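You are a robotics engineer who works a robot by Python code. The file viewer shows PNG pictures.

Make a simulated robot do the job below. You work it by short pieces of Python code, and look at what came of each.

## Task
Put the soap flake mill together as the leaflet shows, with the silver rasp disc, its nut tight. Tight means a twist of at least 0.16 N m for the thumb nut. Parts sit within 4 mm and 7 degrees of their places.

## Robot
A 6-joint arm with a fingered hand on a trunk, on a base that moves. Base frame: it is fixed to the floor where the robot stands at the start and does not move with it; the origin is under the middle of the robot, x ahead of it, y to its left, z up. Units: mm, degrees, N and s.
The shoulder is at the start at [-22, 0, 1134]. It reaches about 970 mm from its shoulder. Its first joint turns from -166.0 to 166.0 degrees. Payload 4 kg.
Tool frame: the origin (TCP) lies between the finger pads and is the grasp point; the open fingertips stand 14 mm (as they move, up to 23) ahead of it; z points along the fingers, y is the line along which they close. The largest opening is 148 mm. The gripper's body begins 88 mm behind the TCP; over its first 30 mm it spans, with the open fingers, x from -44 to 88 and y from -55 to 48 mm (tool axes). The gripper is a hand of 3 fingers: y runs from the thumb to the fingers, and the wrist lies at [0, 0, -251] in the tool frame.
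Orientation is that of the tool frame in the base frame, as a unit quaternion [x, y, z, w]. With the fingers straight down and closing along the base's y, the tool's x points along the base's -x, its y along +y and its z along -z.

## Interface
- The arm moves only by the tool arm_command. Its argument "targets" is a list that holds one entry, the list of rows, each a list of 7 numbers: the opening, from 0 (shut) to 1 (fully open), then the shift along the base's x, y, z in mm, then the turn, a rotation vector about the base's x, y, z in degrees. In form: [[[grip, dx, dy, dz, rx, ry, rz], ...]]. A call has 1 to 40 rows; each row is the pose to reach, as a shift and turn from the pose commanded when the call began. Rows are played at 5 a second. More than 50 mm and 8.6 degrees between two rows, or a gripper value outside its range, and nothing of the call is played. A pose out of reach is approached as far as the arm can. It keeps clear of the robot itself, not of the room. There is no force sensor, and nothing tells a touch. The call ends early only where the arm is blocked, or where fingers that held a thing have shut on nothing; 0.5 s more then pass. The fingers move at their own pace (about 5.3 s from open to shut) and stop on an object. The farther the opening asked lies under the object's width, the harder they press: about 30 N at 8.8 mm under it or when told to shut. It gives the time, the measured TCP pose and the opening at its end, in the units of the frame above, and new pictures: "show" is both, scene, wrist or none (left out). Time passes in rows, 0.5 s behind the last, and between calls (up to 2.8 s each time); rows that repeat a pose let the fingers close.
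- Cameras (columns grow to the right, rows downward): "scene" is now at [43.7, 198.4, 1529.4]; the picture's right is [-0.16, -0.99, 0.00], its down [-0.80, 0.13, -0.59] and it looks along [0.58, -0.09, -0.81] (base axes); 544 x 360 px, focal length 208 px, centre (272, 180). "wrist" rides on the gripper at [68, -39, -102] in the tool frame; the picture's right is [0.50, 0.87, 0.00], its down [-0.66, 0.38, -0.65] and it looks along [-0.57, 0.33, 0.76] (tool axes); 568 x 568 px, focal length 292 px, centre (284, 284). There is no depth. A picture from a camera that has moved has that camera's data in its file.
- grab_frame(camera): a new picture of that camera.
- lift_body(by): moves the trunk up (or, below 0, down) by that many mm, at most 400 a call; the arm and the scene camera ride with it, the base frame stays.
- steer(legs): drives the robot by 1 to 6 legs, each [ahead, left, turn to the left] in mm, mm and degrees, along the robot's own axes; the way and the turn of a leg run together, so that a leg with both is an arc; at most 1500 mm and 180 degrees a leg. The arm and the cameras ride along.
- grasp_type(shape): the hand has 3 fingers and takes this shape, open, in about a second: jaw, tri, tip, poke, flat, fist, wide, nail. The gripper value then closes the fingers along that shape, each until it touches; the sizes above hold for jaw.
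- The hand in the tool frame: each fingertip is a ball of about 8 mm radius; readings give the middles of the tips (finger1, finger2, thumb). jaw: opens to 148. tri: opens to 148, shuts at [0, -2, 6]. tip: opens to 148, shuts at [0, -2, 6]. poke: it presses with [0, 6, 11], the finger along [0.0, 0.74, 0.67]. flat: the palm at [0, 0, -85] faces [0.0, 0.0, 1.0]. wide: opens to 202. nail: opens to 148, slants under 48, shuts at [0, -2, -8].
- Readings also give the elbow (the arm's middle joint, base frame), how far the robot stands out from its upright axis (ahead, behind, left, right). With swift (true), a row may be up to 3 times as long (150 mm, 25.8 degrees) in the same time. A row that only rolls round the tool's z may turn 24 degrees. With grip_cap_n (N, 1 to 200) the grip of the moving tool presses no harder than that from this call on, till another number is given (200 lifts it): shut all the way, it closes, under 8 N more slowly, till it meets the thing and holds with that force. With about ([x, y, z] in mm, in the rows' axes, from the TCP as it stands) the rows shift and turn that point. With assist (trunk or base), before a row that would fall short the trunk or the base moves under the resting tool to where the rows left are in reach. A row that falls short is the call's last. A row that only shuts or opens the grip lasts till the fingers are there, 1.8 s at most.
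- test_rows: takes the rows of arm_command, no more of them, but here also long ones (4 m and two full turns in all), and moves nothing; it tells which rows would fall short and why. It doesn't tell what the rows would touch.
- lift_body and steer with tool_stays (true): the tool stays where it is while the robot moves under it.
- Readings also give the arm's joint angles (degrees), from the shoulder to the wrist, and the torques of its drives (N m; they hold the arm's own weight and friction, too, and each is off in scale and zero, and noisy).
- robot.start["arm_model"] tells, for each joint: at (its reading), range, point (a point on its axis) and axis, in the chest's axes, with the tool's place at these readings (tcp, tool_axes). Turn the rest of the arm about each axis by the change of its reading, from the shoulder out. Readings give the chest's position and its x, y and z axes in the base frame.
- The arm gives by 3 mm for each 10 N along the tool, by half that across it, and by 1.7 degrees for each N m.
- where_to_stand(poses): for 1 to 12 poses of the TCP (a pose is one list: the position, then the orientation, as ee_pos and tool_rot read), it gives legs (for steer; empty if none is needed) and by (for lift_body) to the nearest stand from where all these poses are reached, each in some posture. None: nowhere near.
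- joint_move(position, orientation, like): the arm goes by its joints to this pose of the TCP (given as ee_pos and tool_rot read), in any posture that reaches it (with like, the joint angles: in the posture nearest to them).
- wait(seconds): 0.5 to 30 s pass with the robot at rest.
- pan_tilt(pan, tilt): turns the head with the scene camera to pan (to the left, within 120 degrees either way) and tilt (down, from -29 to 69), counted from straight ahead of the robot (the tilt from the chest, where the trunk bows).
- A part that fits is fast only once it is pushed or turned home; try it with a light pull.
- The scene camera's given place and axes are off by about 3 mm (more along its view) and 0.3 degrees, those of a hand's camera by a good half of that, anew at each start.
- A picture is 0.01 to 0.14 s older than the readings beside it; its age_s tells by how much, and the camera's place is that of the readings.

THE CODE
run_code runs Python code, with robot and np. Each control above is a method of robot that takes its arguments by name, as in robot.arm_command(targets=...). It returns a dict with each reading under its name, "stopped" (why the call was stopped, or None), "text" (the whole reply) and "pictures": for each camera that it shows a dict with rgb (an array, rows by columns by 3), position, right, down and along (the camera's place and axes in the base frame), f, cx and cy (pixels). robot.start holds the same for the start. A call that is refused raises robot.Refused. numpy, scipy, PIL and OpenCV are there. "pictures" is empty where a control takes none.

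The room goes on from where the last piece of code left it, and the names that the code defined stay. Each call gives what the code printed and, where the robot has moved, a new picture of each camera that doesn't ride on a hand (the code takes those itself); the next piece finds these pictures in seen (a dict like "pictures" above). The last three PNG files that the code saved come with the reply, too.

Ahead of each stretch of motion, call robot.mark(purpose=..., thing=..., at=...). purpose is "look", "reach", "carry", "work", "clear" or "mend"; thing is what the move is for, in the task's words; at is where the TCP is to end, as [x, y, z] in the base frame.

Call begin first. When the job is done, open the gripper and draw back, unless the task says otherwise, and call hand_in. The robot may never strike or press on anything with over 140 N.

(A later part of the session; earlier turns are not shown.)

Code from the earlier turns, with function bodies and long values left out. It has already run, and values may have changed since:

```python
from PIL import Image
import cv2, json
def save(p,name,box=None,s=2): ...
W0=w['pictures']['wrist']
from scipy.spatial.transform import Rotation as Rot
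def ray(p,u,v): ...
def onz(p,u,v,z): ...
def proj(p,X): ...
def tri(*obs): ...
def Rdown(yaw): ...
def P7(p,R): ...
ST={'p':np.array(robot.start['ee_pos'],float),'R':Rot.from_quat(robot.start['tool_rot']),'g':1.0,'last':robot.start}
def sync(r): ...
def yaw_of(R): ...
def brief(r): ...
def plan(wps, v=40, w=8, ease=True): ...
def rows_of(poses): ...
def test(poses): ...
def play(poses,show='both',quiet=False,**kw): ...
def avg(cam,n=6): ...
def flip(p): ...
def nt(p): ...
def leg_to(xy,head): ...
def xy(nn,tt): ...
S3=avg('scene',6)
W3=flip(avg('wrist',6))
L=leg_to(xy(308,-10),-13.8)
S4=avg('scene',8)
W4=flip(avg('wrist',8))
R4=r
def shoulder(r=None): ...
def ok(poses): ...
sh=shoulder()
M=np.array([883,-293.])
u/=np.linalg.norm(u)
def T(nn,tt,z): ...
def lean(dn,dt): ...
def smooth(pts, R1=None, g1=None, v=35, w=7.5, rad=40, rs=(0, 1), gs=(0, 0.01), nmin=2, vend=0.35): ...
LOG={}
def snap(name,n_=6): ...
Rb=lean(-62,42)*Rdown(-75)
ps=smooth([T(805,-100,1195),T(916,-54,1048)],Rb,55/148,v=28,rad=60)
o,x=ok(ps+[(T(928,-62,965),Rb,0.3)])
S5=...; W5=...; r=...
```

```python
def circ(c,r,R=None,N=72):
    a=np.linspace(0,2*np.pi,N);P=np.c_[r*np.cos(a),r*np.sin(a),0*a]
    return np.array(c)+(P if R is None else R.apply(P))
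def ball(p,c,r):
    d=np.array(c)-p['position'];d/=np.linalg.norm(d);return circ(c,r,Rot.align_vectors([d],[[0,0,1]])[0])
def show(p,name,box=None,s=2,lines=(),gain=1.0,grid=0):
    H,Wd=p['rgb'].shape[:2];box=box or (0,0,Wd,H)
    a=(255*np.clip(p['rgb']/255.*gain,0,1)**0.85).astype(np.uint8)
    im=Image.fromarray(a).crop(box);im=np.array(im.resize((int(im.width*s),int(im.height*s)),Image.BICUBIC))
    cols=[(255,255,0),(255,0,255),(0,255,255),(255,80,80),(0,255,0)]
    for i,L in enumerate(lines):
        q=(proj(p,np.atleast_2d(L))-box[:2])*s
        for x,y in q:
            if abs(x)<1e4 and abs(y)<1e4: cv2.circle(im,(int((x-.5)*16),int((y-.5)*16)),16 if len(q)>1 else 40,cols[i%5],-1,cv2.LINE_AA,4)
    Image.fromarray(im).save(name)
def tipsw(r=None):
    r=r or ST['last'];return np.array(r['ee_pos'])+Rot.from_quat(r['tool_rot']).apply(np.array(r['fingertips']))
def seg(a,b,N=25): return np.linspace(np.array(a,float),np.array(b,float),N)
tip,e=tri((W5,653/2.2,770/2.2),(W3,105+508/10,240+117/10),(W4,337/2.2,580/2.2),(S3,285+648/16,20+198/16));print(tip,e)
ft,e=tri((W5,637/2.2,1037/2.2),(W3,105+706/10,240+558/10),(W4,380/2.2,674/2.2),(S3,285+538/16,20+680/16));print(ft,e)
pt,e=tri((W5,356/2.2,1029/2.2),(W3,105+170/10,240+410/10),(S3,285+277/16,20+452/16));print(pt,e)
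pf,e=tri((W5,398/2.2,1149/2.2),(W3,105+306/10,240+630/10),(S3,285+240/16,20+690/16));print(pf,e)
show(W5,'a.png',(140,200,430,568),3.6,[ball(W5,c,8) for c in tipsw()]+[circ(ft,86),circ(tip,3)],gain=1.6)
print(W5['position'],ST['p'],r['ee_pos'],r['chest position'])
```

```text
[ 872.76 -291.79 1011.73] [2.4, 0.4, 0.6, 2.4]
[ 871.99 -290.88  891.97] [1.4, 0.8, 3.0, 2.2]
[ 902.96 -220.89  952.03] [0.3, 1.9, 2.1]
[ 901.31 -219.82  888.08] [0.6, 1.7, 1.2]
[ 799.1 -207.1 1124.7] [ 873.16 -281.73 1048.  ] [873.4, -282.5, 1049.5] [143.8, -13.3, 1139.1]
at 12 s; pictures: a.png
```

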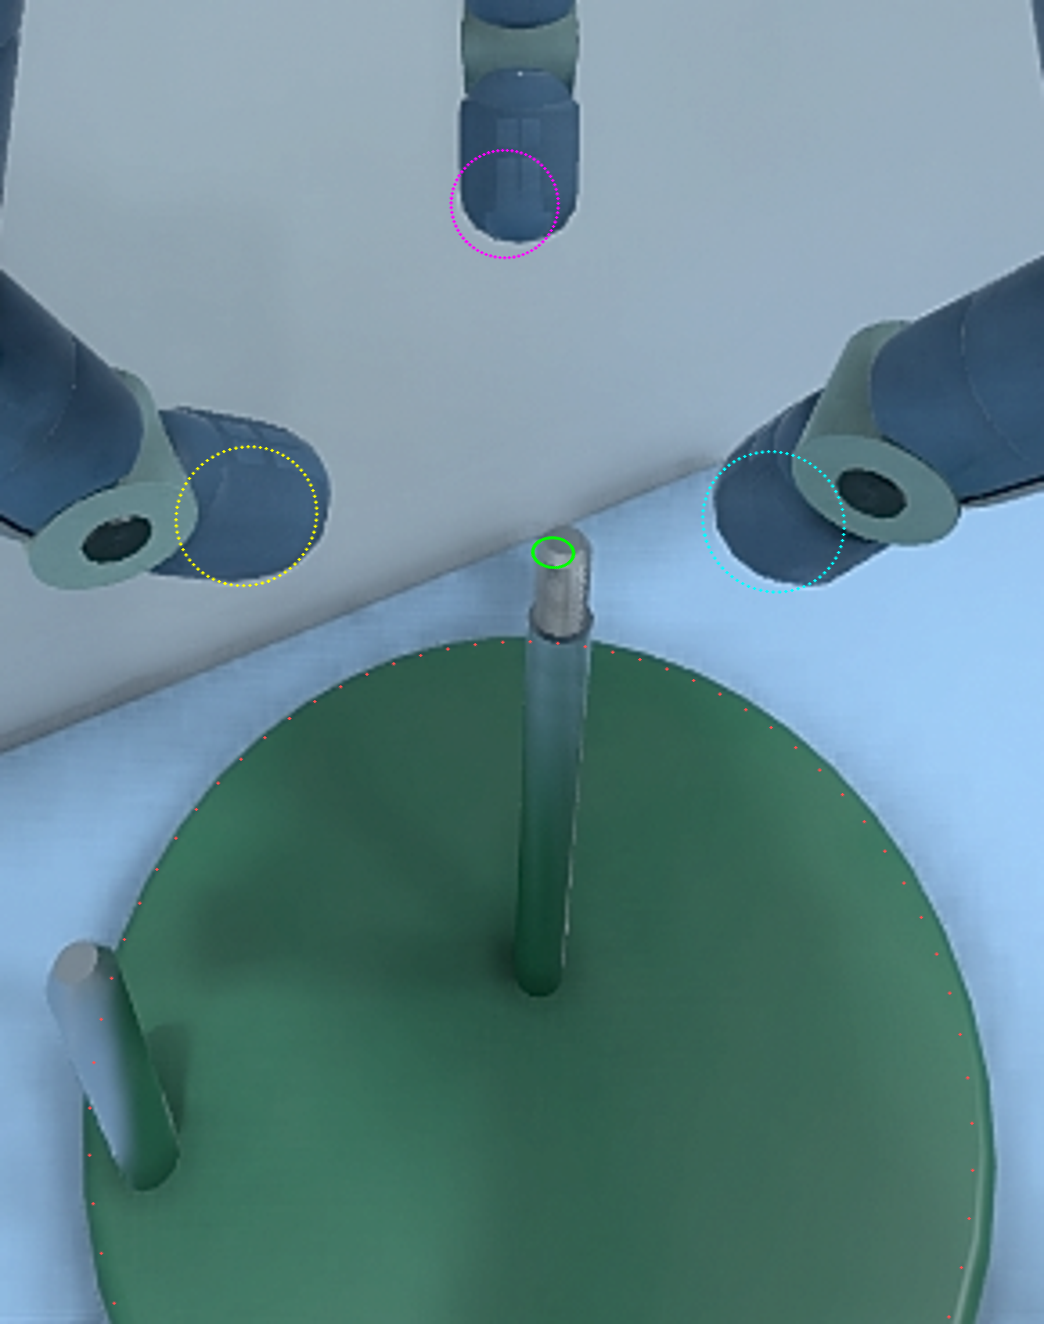

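```python
def camM(p): return np.c_[p['right'],p['down'],p['along']]
def mount(p,r):
    R=Rot.from_quat(r['tool_rot']);return R.inv().apply(p['position']-np.array(r['ee_pos'])),R.inv().as_matrix()@camM(p)
np.set_printoptions(precision=3)
for p,rr in ((W0,robot.start),(r['pictures']['wrist'],r),(flip(W5),r),(flip(W4),R4)):
    a,b=mount(p,rr);print(a,b.T.ravel(),p['position'])
g=robot.grab_frame(camera='wrist');print(g['text'],g['pictures']['wrist']['position'],g.keys())
print(robot.test_rows(targets=[[[ST['g'],0,0,0,0,0,0]]])['text'],tipsw())
print(yaw_of(ST['R']))
```

```text
[  68.606  -38.7   -102.963] [ 0.501  0.866 -0.    -0.654  0.378 -0.655 -0.567  0.328  0.755] [ 267.2 -122.4 1231.3]
[  67.663  -40.109 -103.314] [ 0.497  0.868 -0.    -0.657  0.376 -0.653 -0.566  0.325  0.757] [ 799.1 -207.1 1124.7]
[  67.663  -40.109 -103.314] [ 0.497  0.868 -0.    -0.657  0.376 -0.653 -0.566  0.325  0.757] [ 799.1 -207.1 1124.7]
[  67.245  -38.813 -102.2  ] [ 0.498  0.867  0.002 -0.656  0.378 -0.653 -0.567  0.324  0.757] [ 473.  -268.9 1354.2]
taken [ 799.1 -207.1 1124.7] dict_keys(['stopped', 'text', 'taken', 'pictures'])
every row is in reach
fingertips at the last pose, as now bent (base frame): [[885.0, -250.0, 1036.0], [898.0, -307.0, 1052.0], [840.0, -293.0, 1037.0]] [[ 884.987 -250.905 1037.626]
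 [ 898.904 -306.768 1054.177]
 [ 840.565 -293.278 1039.106]]
[-76.078 -15.501   7.905]
at 12 s; pictures: scene
```

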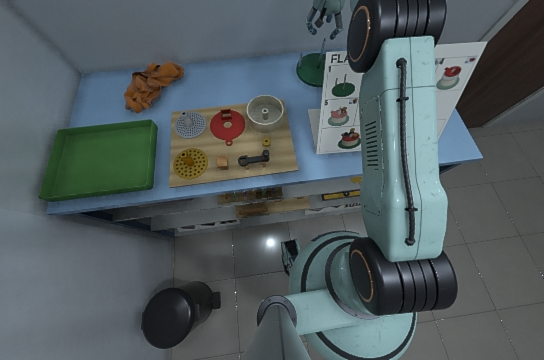

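```python
np.set_printoptions(precision=2)
_a=np.radians(30);_b=np.arcsin(0.6535)
Mn=np.c_[[np.sin(_a),np.cos(_a),0],[-np.cos(_a)*np.cos(_b),np.sin(_a)*np.cos(_b),-np.sin(_b)],[-np.cos(_a)*np.sin(_b),np.sin(_a)*np.sin(_b),np.cos(_b)]]
Cn=np.array([67.9,-39.2,-102.4])
def tcp_cam(pf):  # from a flipped wrist picture
    R=Rot.from_matrix(np.c_[-pf['right'],-pf['down'],pf['along']]@Mn.T);return pf['position']-R.apply(Cn),R
def rep(pf):
    p,R=tcp_cam(pf);print('cam tcp',p,yaw_of(R),' minus cmd',p-ST['p'],(R*ST['R'].inv()).as_rotvec(degrees=True))
def hold(g,k=1): return [(ST['p'].copy(),ST['R'],g)]*k
rep(W5)
G=np.array([872.6,-291.6,966])-Rb.apply([0,0,6])
ps=smooth([G],None,28/148,v=18)
ps+=[(G,Rb,0.0)]*2
robot.mark(purpose='reach',thing='mill base, by its spindle',at=G.tolist())
r=play(ps,grip_cap_n=22);W6,S6=snap('grip_base');rep(W6)
show(W6,'a.png',(120,180,450,568),3.2,gain=1.5)
```

```text
cam tcp [ 872.24 -282.89 1050.27] [-76.12 -15.51   7.85]  minus cmd [-0.92 -1.16  2.27] [-0.02  0.05 -0.05]
t 15.6 stop None pos [871.0, -291.6, 970.9] ypr [-75.94 -15.57   7.8 ] w 5.3
  tips [[9.5, 7.7, 5.1], [-5.1, 1.7, 4.1], [0.0, -9.1, 5.0]]
  q [4.8, 53.0, 0.0, 49.0, -9.7, 56.3, -29.0] tau [-0.87, -26.97, -0.5, -7.8, 0.15, -0.37, 0.04] elbow [499.7, -128.9, 1288.2]
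cam tcp [ 869.32 -292.68  972.73] [-76.02 -15.54   7.88]  minus cmd [-2.1  -2.42  1.01] [-0.04  0.02  0.05]
at 16 s; pictures: scene, a.png
```

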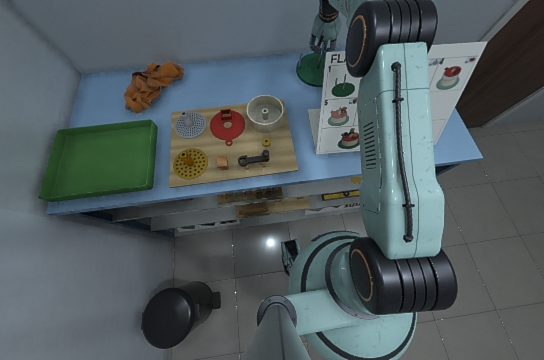

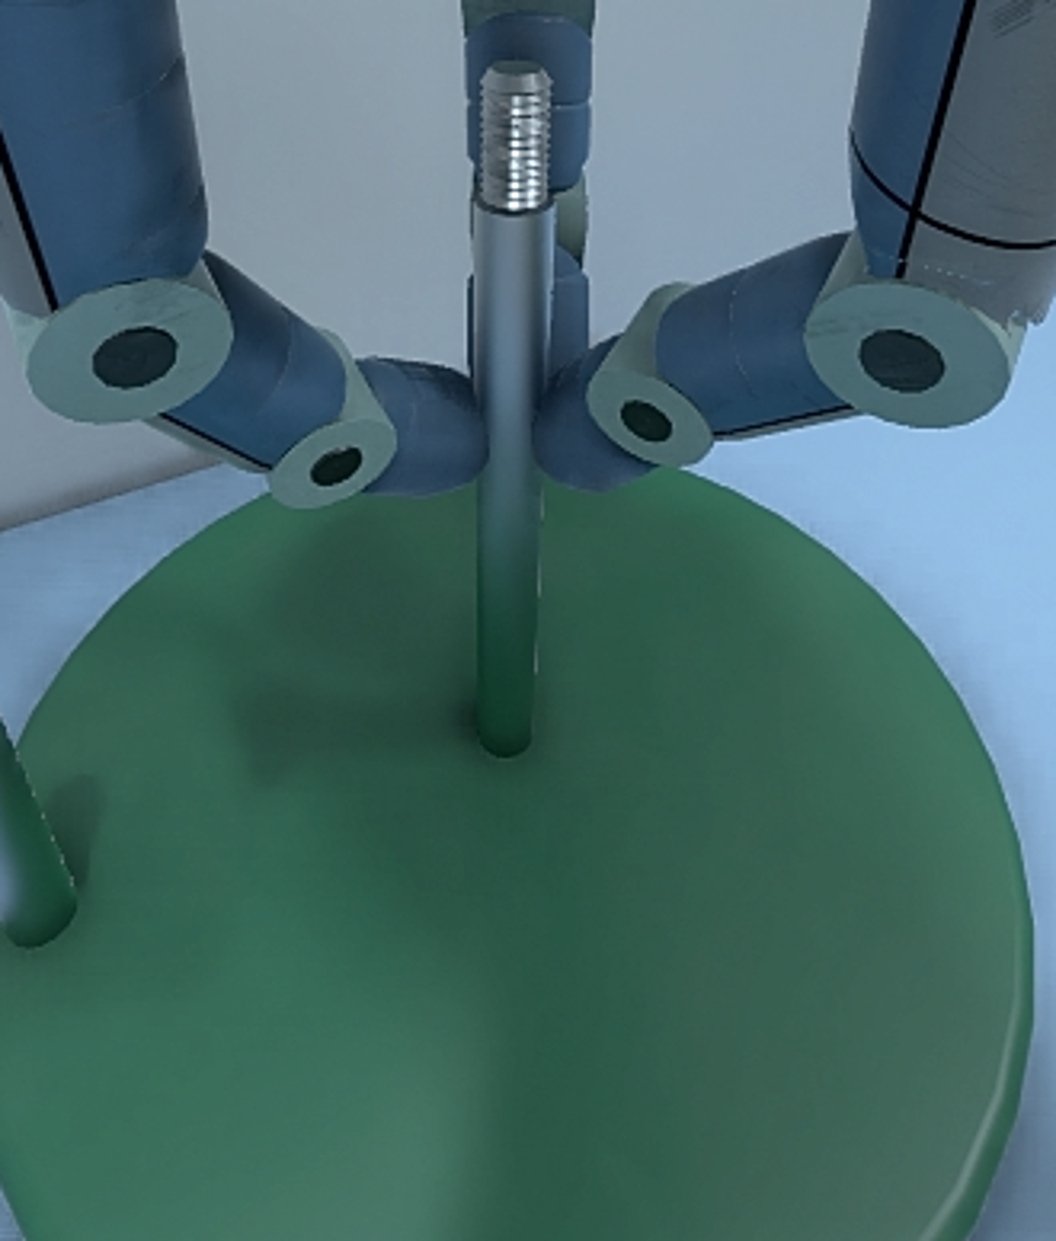

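```python
DEST=T(828,15,0);sh_=DEST-np.array([872.6,-291.6,0])
robot.mark(purpose='carry',thing='mill base, to a spot within reach',at=(G+sh_).tolist())
r=play([(G+[0,0,k],Rb,0) for k in (3,8,12)]);W7,S7=snap('lift_base');rep(W7)
show(W7,'a.png',(120,180,450,568),3.2,gain=1.5)
```

```text
t 16.7 stop None pos [873.3, -294.4, 980.4] ypr [-75.95 -15.5    7.89] w 4.0
  tips [[4.1, 6.8, 3.1], [-1.7, 1.2, 2.9], [0.4, -7.0, 4.6]]
  q [4.8, 52.7, 0.0, 48.1, -9.7, 57.2, -29.3] tau [-2.55, -28.23, -0.37, -6.86, 0.57, 1.24, 0.05] elbow [501.1, -127.1, 1291.0]
cam tcp [ 872.83 -294.69  981.36] [-76.08 -15.59   7.92]  minus cmd [ 1.41 -4.43 -2.37] [-0.08 -0.04  0.01]
at 17 s; pictures: scene, a.png
```

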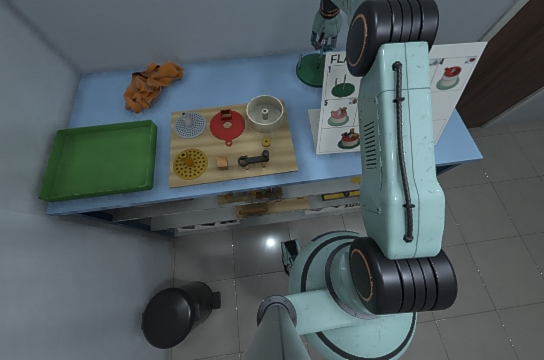

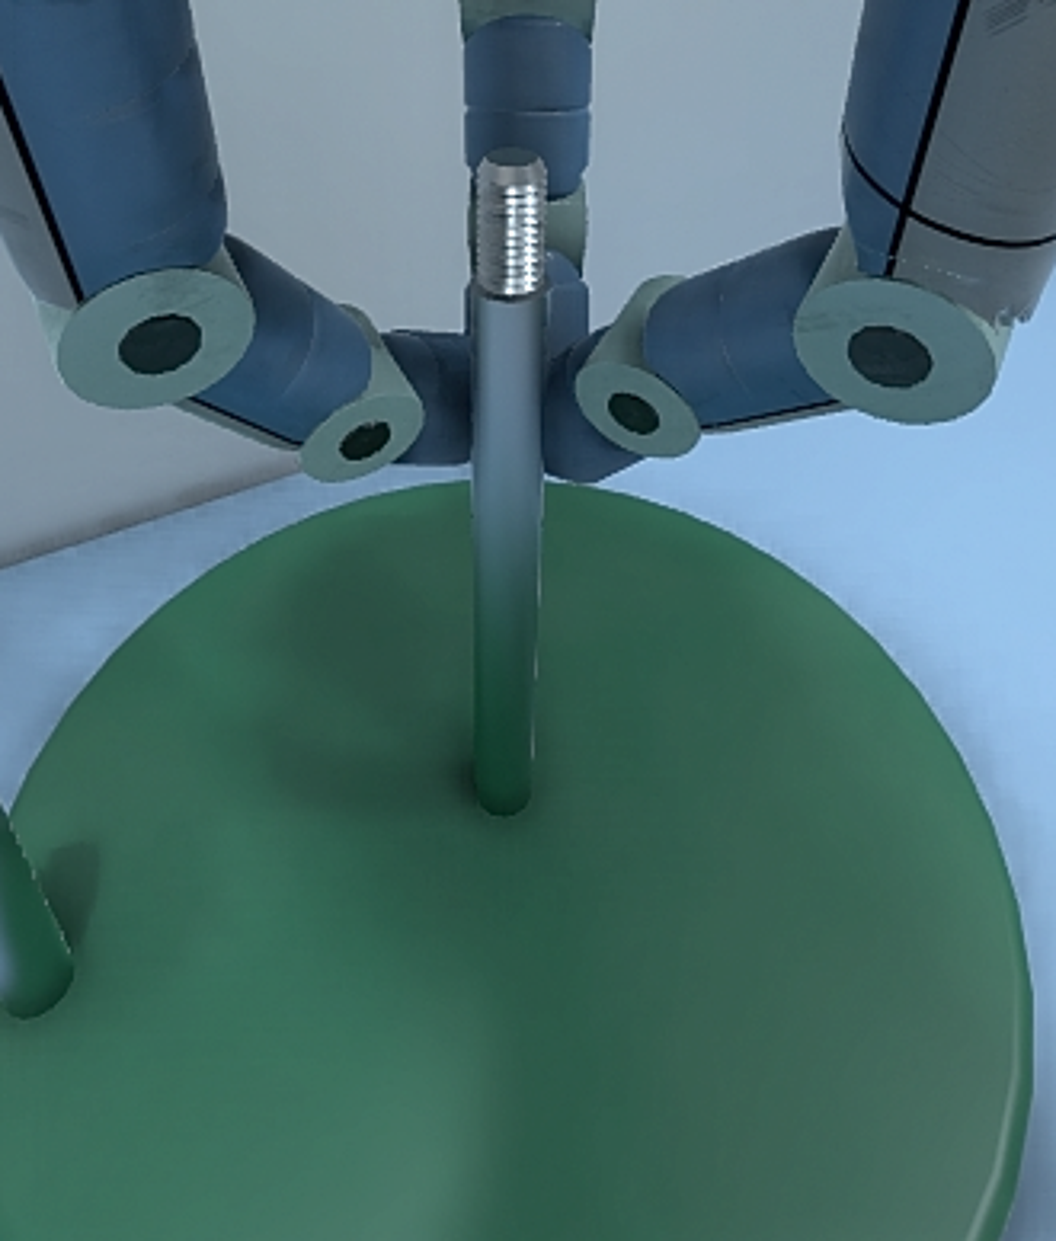

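```python
def crop(p,box,s,gain=1.4):
    im=Image.fromarray((255*np.clip(p['rgb']/255.*gain,0,1)**0.85).astype(np.uint8)).crop(box);return np.array(im.resize((int(im.width*s),int(im.height*s)),Image.BICUBIC))
Image.fromarray(np.hstack([crop(p,(292,45,330,92),12) for p in (S5,S6,S7)])).save('a.png')
for Wx,(a,b) in ((W6,(504,737)),(W7,(503,795))):
    print(onz(Wx,120+a/3.2,180+b/3.2,891))
print(onz(W5,637/2.2,1037/2.2,891))
def green(p):
    a=p['rgb'][60:90,292:320].astype(float);m=np.clip((110-a[...,2])/60,0,1);yy,xx=np.mgrid[:30,:28];return m.sum(),(m*xx).sum()/m.sum(),(m*yy).sum()/m.sum()
for p in (S4,S5,S6,S7): print(green(p),p['position'])
show(W7,'b.png',None,2.2,gain=1.5)
```

```text
[ 872.95 -293.09  891.  ]
[ 872.28 -290.88  891.  ]
[ 871.12 -292.09  891.  ]
(np.float64(533.6833333333334), np.float64(17.028637456669063), np.float64(11.844320914399924)) [ 268.6  163.5 1512.8]
(np.float64(533.9166666666667), np.float64(17.204463867644762), np.float64(11.966848759169656)) [ 268.6  163.5 1512.9]
(np.float64(540.6), np.float64(17.07710568504131), np.float64(11.90365643112591)) [ 268.9  163.  1512.9]
(np.float64(554.6666666666667), np.float64(16.977614182692303), np.float64(12.172836538461537)) [ 269.9  162.2 1513.1]
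at 17 s; pictures: a.png, b.png
```

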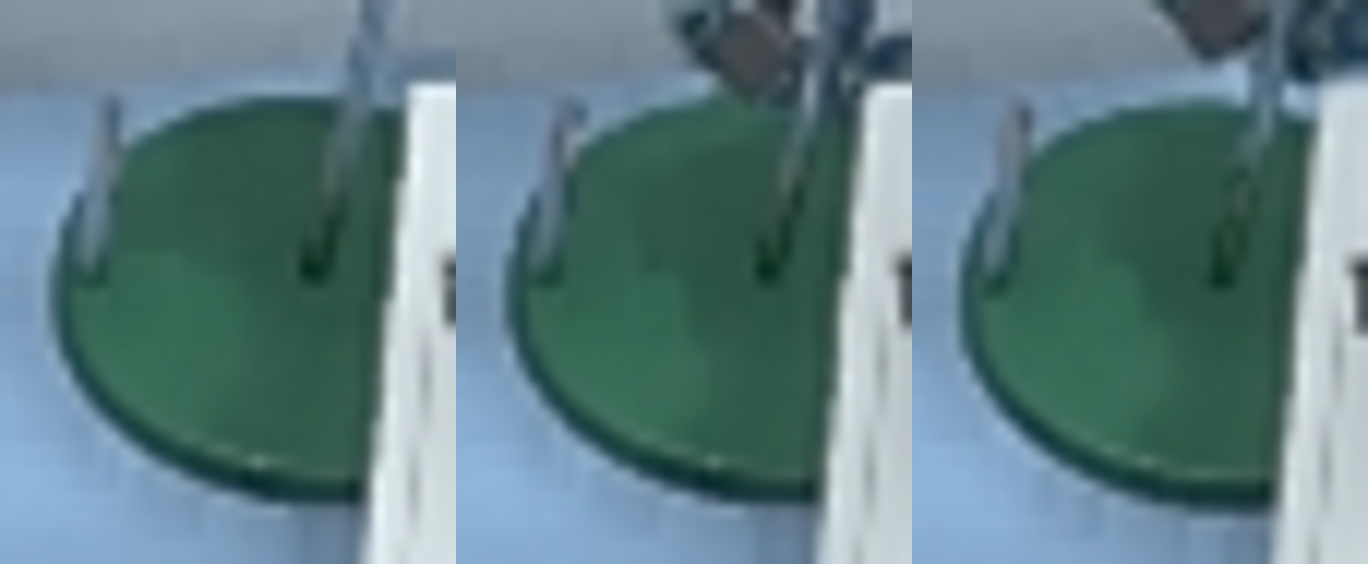

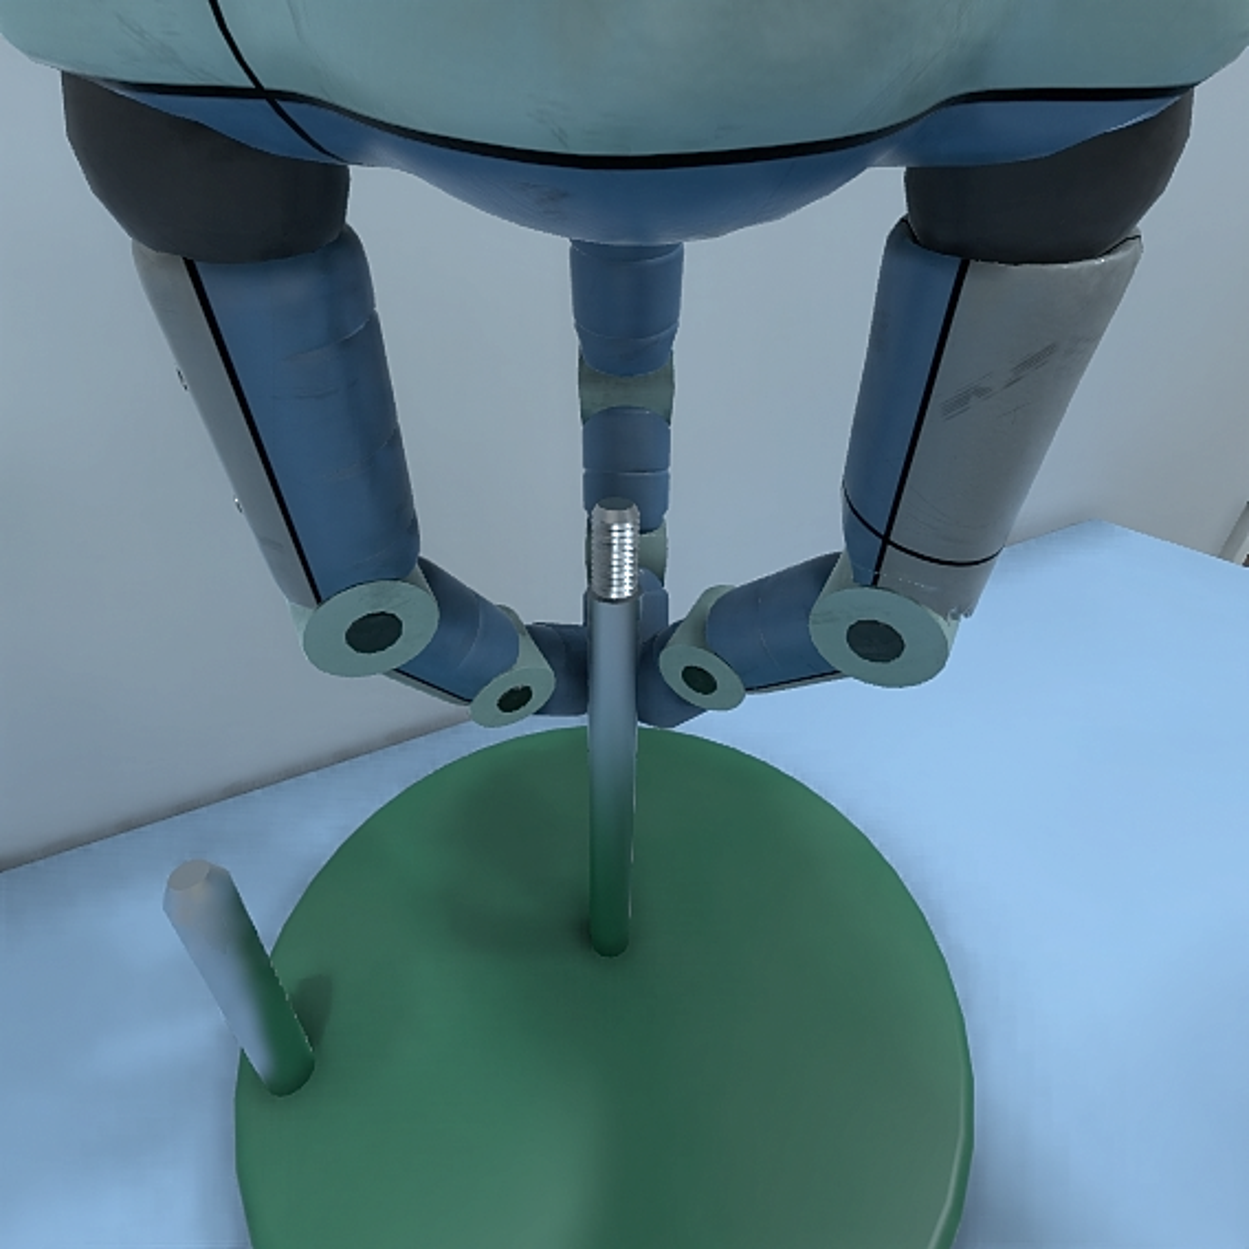

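```python
ud=sh_/np.linalg.norm(sh_);print(ud,np.linalg.norm(sh_))
robot.mark(purpose='work',thing='mill base, light pull toward the robot',at=(G+ud*12+[0,0,-18]).tolist())
r=play([(G+ud*a+[0,0,k],Rb,0) for a,k in ((-2,4),(-2,-8),(1,-17),(6,-18),(12,-18))]);W8,S8=snap('pull_base');rep(W8)
print(r['chest position'],r['robot x, y, heading'],green(S8),S8['position'])
show(W8,'a.png',None,2.2,[circ([872.2,-292,891],87.5,N=150),circ([872.2,-292,891],5,N=20)],gain=1.5)
```

```text
[-0.56  0.83  0.  ] 119.48785720001008
t 18.1 stop None pos [867.8, -289.8, 959.7] ypr [-76.1  -16.02   8.19] w 0.1
  tips [[-0.5, 9.0, 4.0], [-7.3, 2.1, 4.6], [0.4, -5.3, 5.1]]
  q [4.4, 52.2, 0.0, 53.0, -10.9, 52.6, -27.5] tau [-11.83, -15.71, -0.32, 1.53, 3.64, 3.28, 0.07] elbow [503.2, -122.1, 1290.5]
cam tcp [ 866.86 -289.63  958.15] [-76.1  -16.12   8.3 ]  minus cmd [ 2.21 -9.29  4.43] [-0.51 -0.52  0.09]
[145.2, -15.1, 1137.7] [194.2, -27.1, -13.6] (np.float64(592.8), np.float64(16.5610661268556), np.float64(12.553952991452993)) [ 268.8  160.9 1513.1]
at 18 s; pictures: scene, a.png
```

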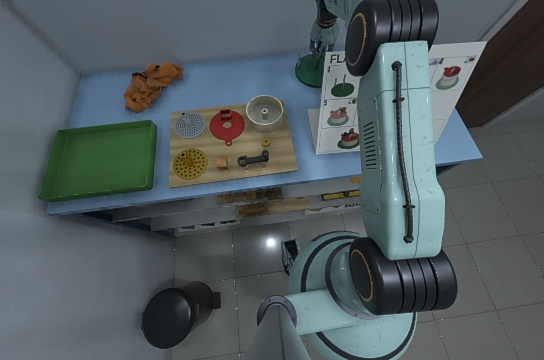

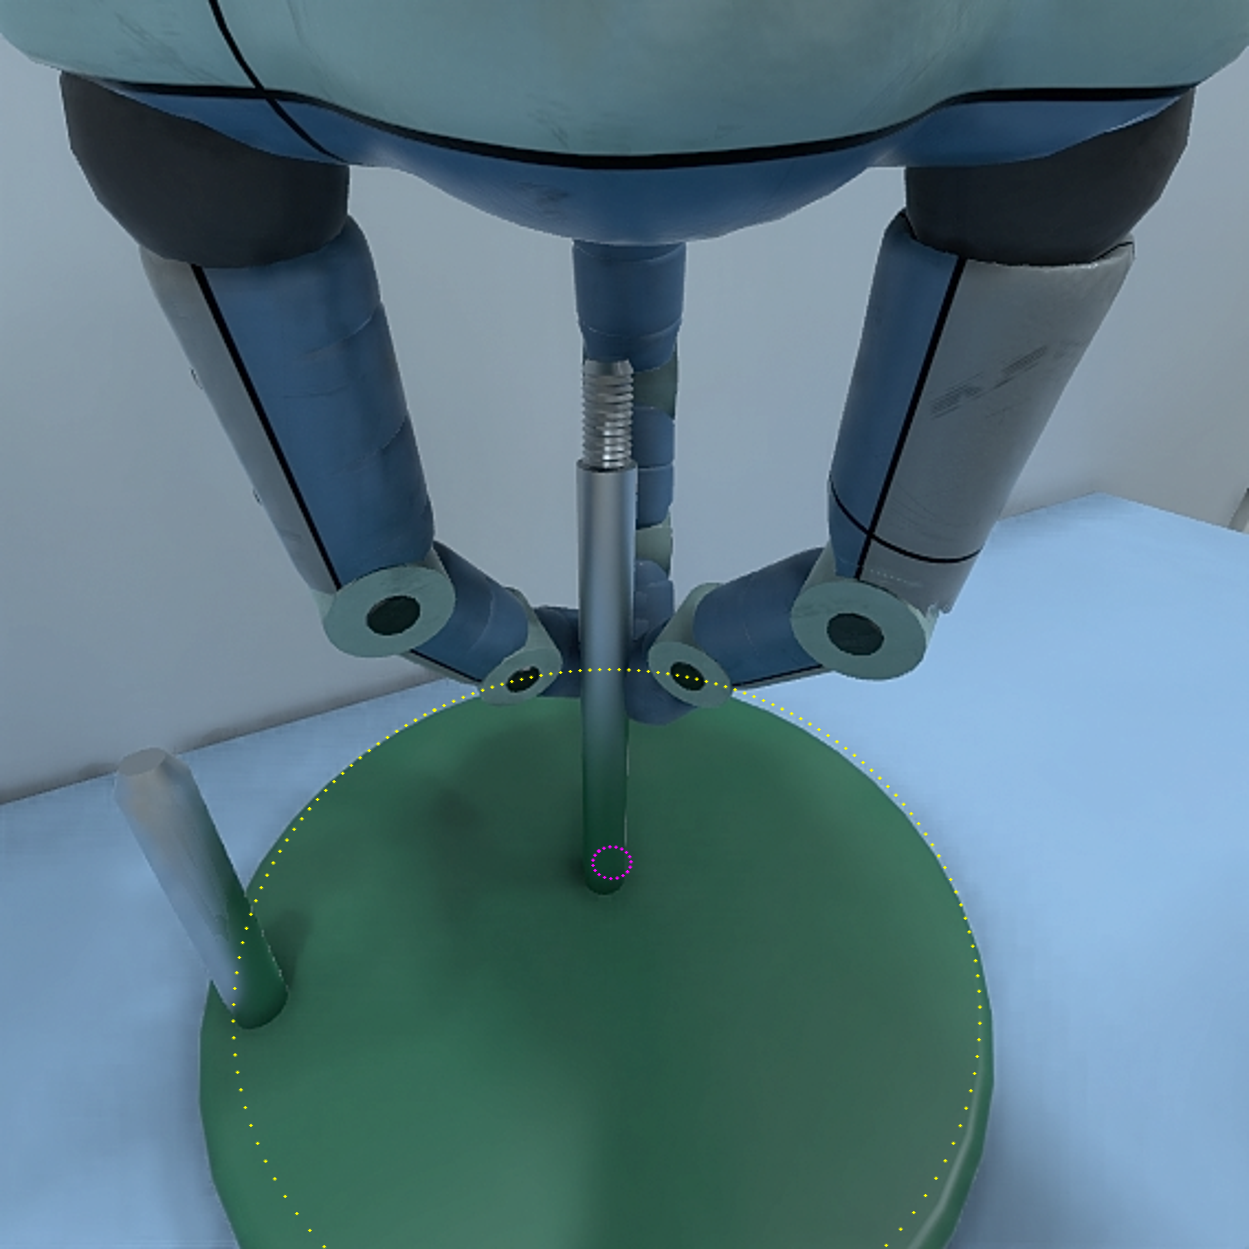

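```python
def shift(p,q,box):
    a=cv2.cvtColor(p['rgb'],cv2.COLOR_RGB2GRAY).astype(np.float32);b=cv2.cvtColor(q['rgb'],cv2.COLOR_RGB2GRAY).astype(np.float32)
    x0,y0,x1,y1=box;Wm=np.array([[1,0,x0],[0,1,y0]],np.float32)
    cc,Wm=cv2.findTransformECC(a[y0:y1,x0:x1].copy(),b,Wm,cv2.MOTION_TRANSLATION,(3,100,1e-6),None,3);return Wm[:,2]-[x0,y0],round(cc,3)
for q in (S6,S7,S8): print('base',shift(S5,q,(290,66,316,91)),'bowl',shift(S5,q,(245,92,290,130)),'leaf',shift(S5,q,(328,90,356,150)))
def backedge(p,cols):
    out=[]
    for c in cols:
        a=p['rgb'][:,c-1:c+2].astype(float).mean(1);b=a[:,2]-a[:,0]
        v0=None
        vs=np.arange(150,560);nn=np.array([nt(onz(p,c+.5,v+.5,879))[0] for v in vs]);k=vs[np.argmin(abs(nn-1030))]
        w=b[k-12:k+13];lo,hi=w[:4].mean(),w[-4:].mean();v=k+13-((w-lo)/(hi-lo)).sum()
        out.append(nt(onz(p,c+.5,v,879))[:2])
    return np.array(out).ravel()
for p in (W5,W6,W7,W8): print(backedge(p,(10,40)))
Image.fromarray(np.hstack([crop(p,(275,45,330,110),12) for p in (S5,S8)])).save('a.png')
```

```text
base (array([-0.21, -0.1 ]), 0.996) bowl (array([0.06, 0.09]), 0.982) leaf (array([-0.09, -0.02]), 0.997)
base (array([-0.42,  0.46]), 0.996) bowl (array([-0.09,  0.18]), 0.975) leaf (array([-0.12,  0.19]), 0.994)
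base (array([-1.33,  1.01]), 0.995) bowl (array([-0.42,  0.13]), 0.972) leaf (array([-0.53,  0.05]), 0.995)
[1035.3   119.11 1035.68   99.98]
[1037.08   80.52 1037.96   63.65]
[1036.76   81.95 1036.64   64.99]
[1034.86   77.29 1034.42   60.76]
at 18 s; pictures: a.png
```

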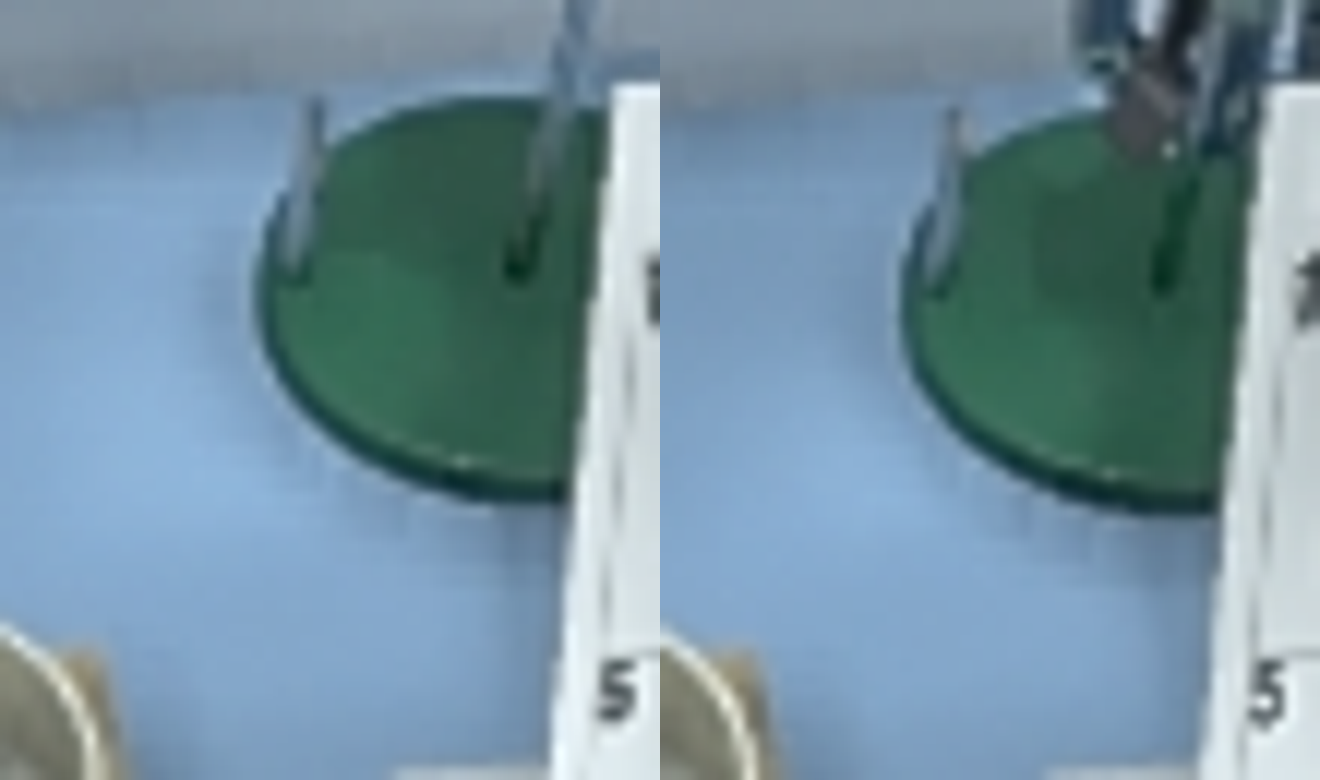

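```python
E=G+ud*124+[0,0,-6]
ps=smooth([G+ud*30+[0,0,-12],E],v=9,rad=10)
robot.mark(purpose='work',thing='mill base, slide it within reach',at=E.tolist())
r=play(ps);W9,S9=snap('slid_base');rep(W9)
show(W9,'a.png',None,2.2,[circ(DEST+[0,0,891],87.5,N=150),circ(DEST+[0,0,891],5,N=20)],gain=1.5);show(S9,'b.png',(230,10,370,140),8)
```

```text
t 21.6 stop None pos [804.8, -193.3, 962.2] ypr [-75.94 -15.64   7.71] w 0.1
  tips [[-4.5, 10.4, 2.3], [-6.5, 0.6, 5.6], [0.1, -5.7, 6.7]]
  q [-2.6, 37.5, 0.0, 81.5, -16.8, 41.3, -14.7] tau [-4.01, -25.43, -0.36, -5.96, 0.76, 0.63, 0.06] elbow [459.7, -77.2, 1373.6]
cam tcp [ 804.02 -193.72  961.29] [-76.05 -15.71   7.75]  minus cmd [ 2.49 -5.89 -4.44] [-0.23  0.1  -0.02]
at 22 s; pictures: scene, a.png, b.png
```

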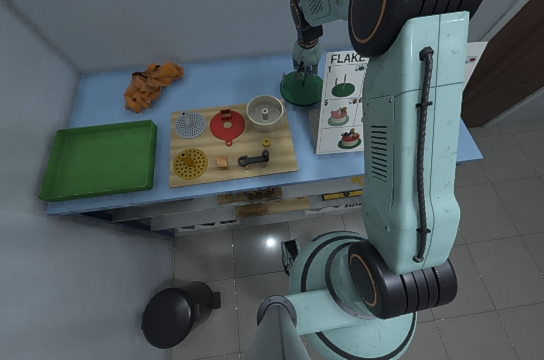

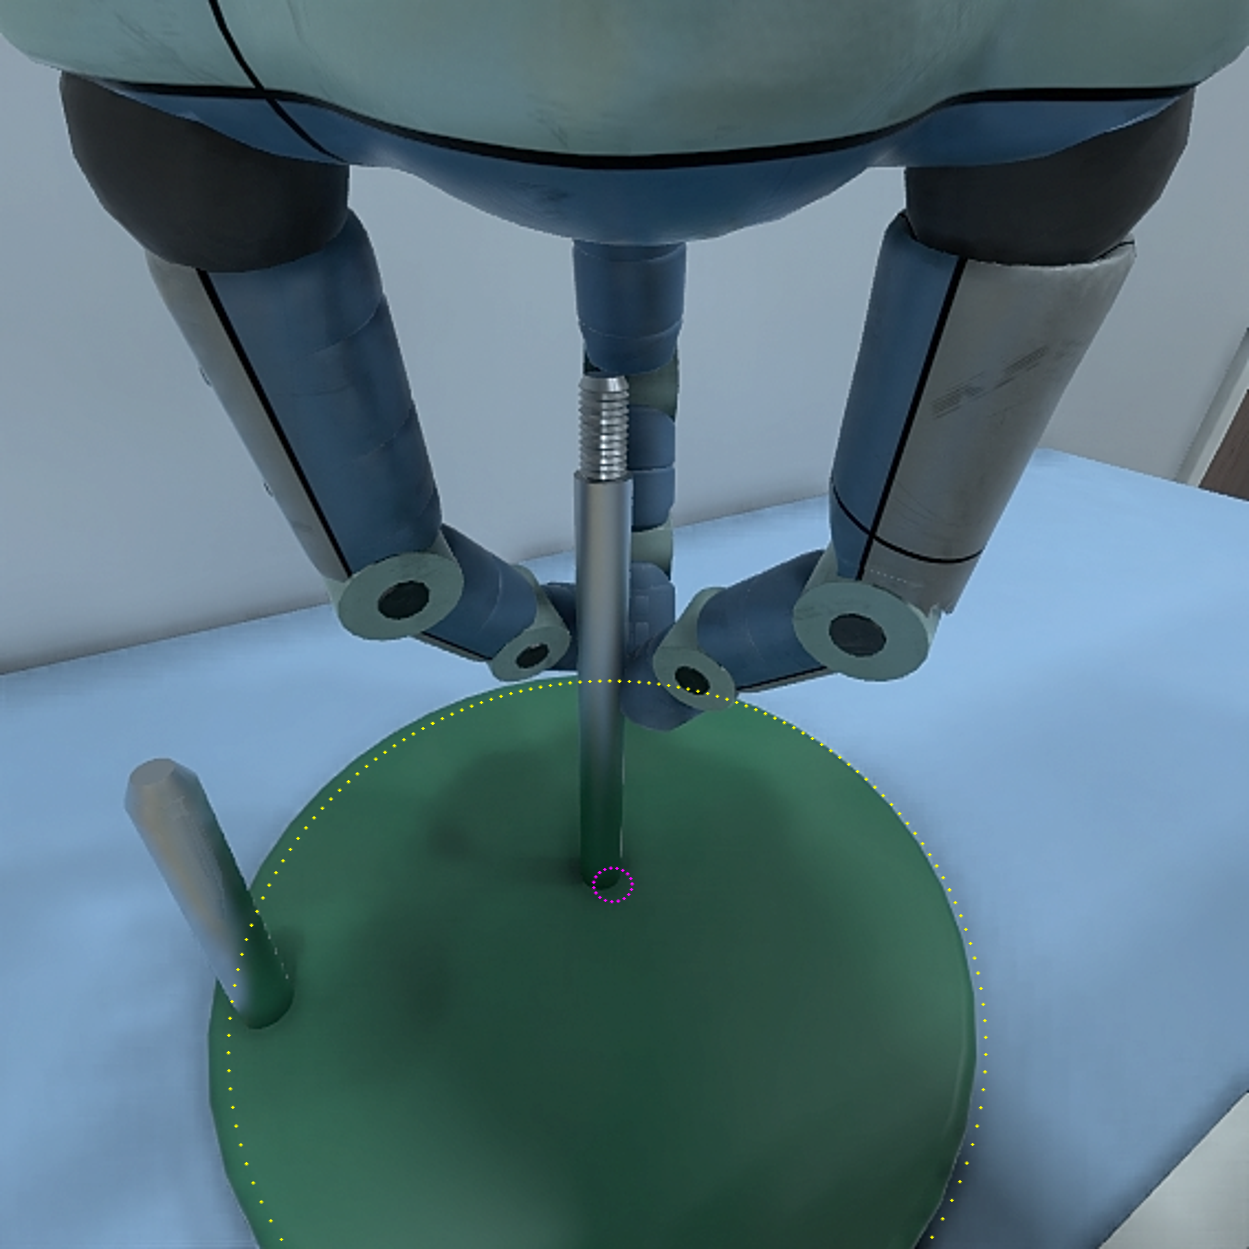

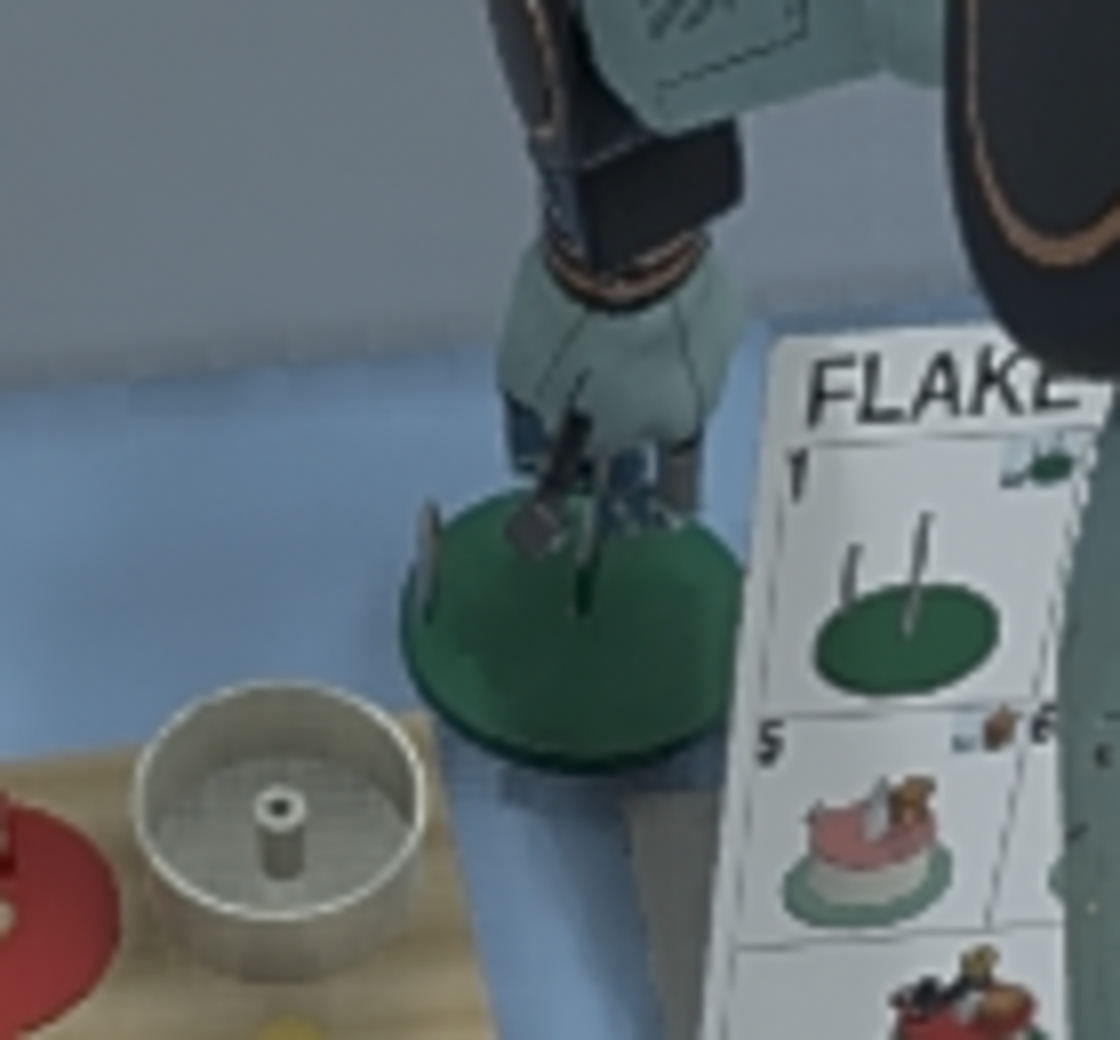

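```python
p0=ST['p'].copy();a=p0-ud*16
robot.mark(purpose='clear',thing='mill base',at=[a[0],a[1],1000])
r=play([(p0-ud*7,Rb,0.0),(p0-ud*14+[0,0,2],Rb,0.0),(a+[0,0,10],Rb,1),(a+[0,0,22],Rb,1),(a+[0,0,34],Rb,1)],quiet=True);W10,S10=snap('off_base');rep(W10)
B0=np.array([722,0.5,0])
ps=smooth([[a[0],a[1],1058],T(812,120,1052),B0+[0,0,1005]],Rdown(-143),1,v=20,w=6,rad=30,rs=(0.1,1));print(len(ps))
o,x=ok(ps);print(x)
if o:
    robot.mark(purpose='reach',thing='bowl',at=[722,0.5,930])
    r=play(ps);W11,S11=snap('pre_bowl');rep(W11)
    show(W10,'a.png',None,2,gain=1.5);show(W11,'b.png',None,2.2,gain=1.3)
```

```text
cam tcp [ 811.26 -202.32 1000.51] [-75.91 -15.45   7.89]  minus cmd [ 0.71 -1.28  0.79] [0.05 0.02 0.16]
17
every row is in reach
t 26.9 stop None pos [723.0, -1.8, 1003.7] ypr [-142.8    -0.04    0.11] w 147.6
  tips [[71.0, 40.8, 5.9], [-71.2, 41.2, 6.3], [-0.5, -81.8, 5.6]]
  q [-16.3, 27.7, 0.0, 90.2, -2.6, 55.4, 56.9] tau [0.34, -18.87, -0.5, -6.06, 0.02, -0.21, -0.03] elbow [417.6, -22.6, 1421.4]
cam tcp [ 721.45   -1.03 1005.73] [-142.9    -0.2     0.14]  minus cmd [-0.55 -1.53  0.73] [-0.23  0.08  0.1 ]
at 27 s; pictures: scene, a.png, b.png
```

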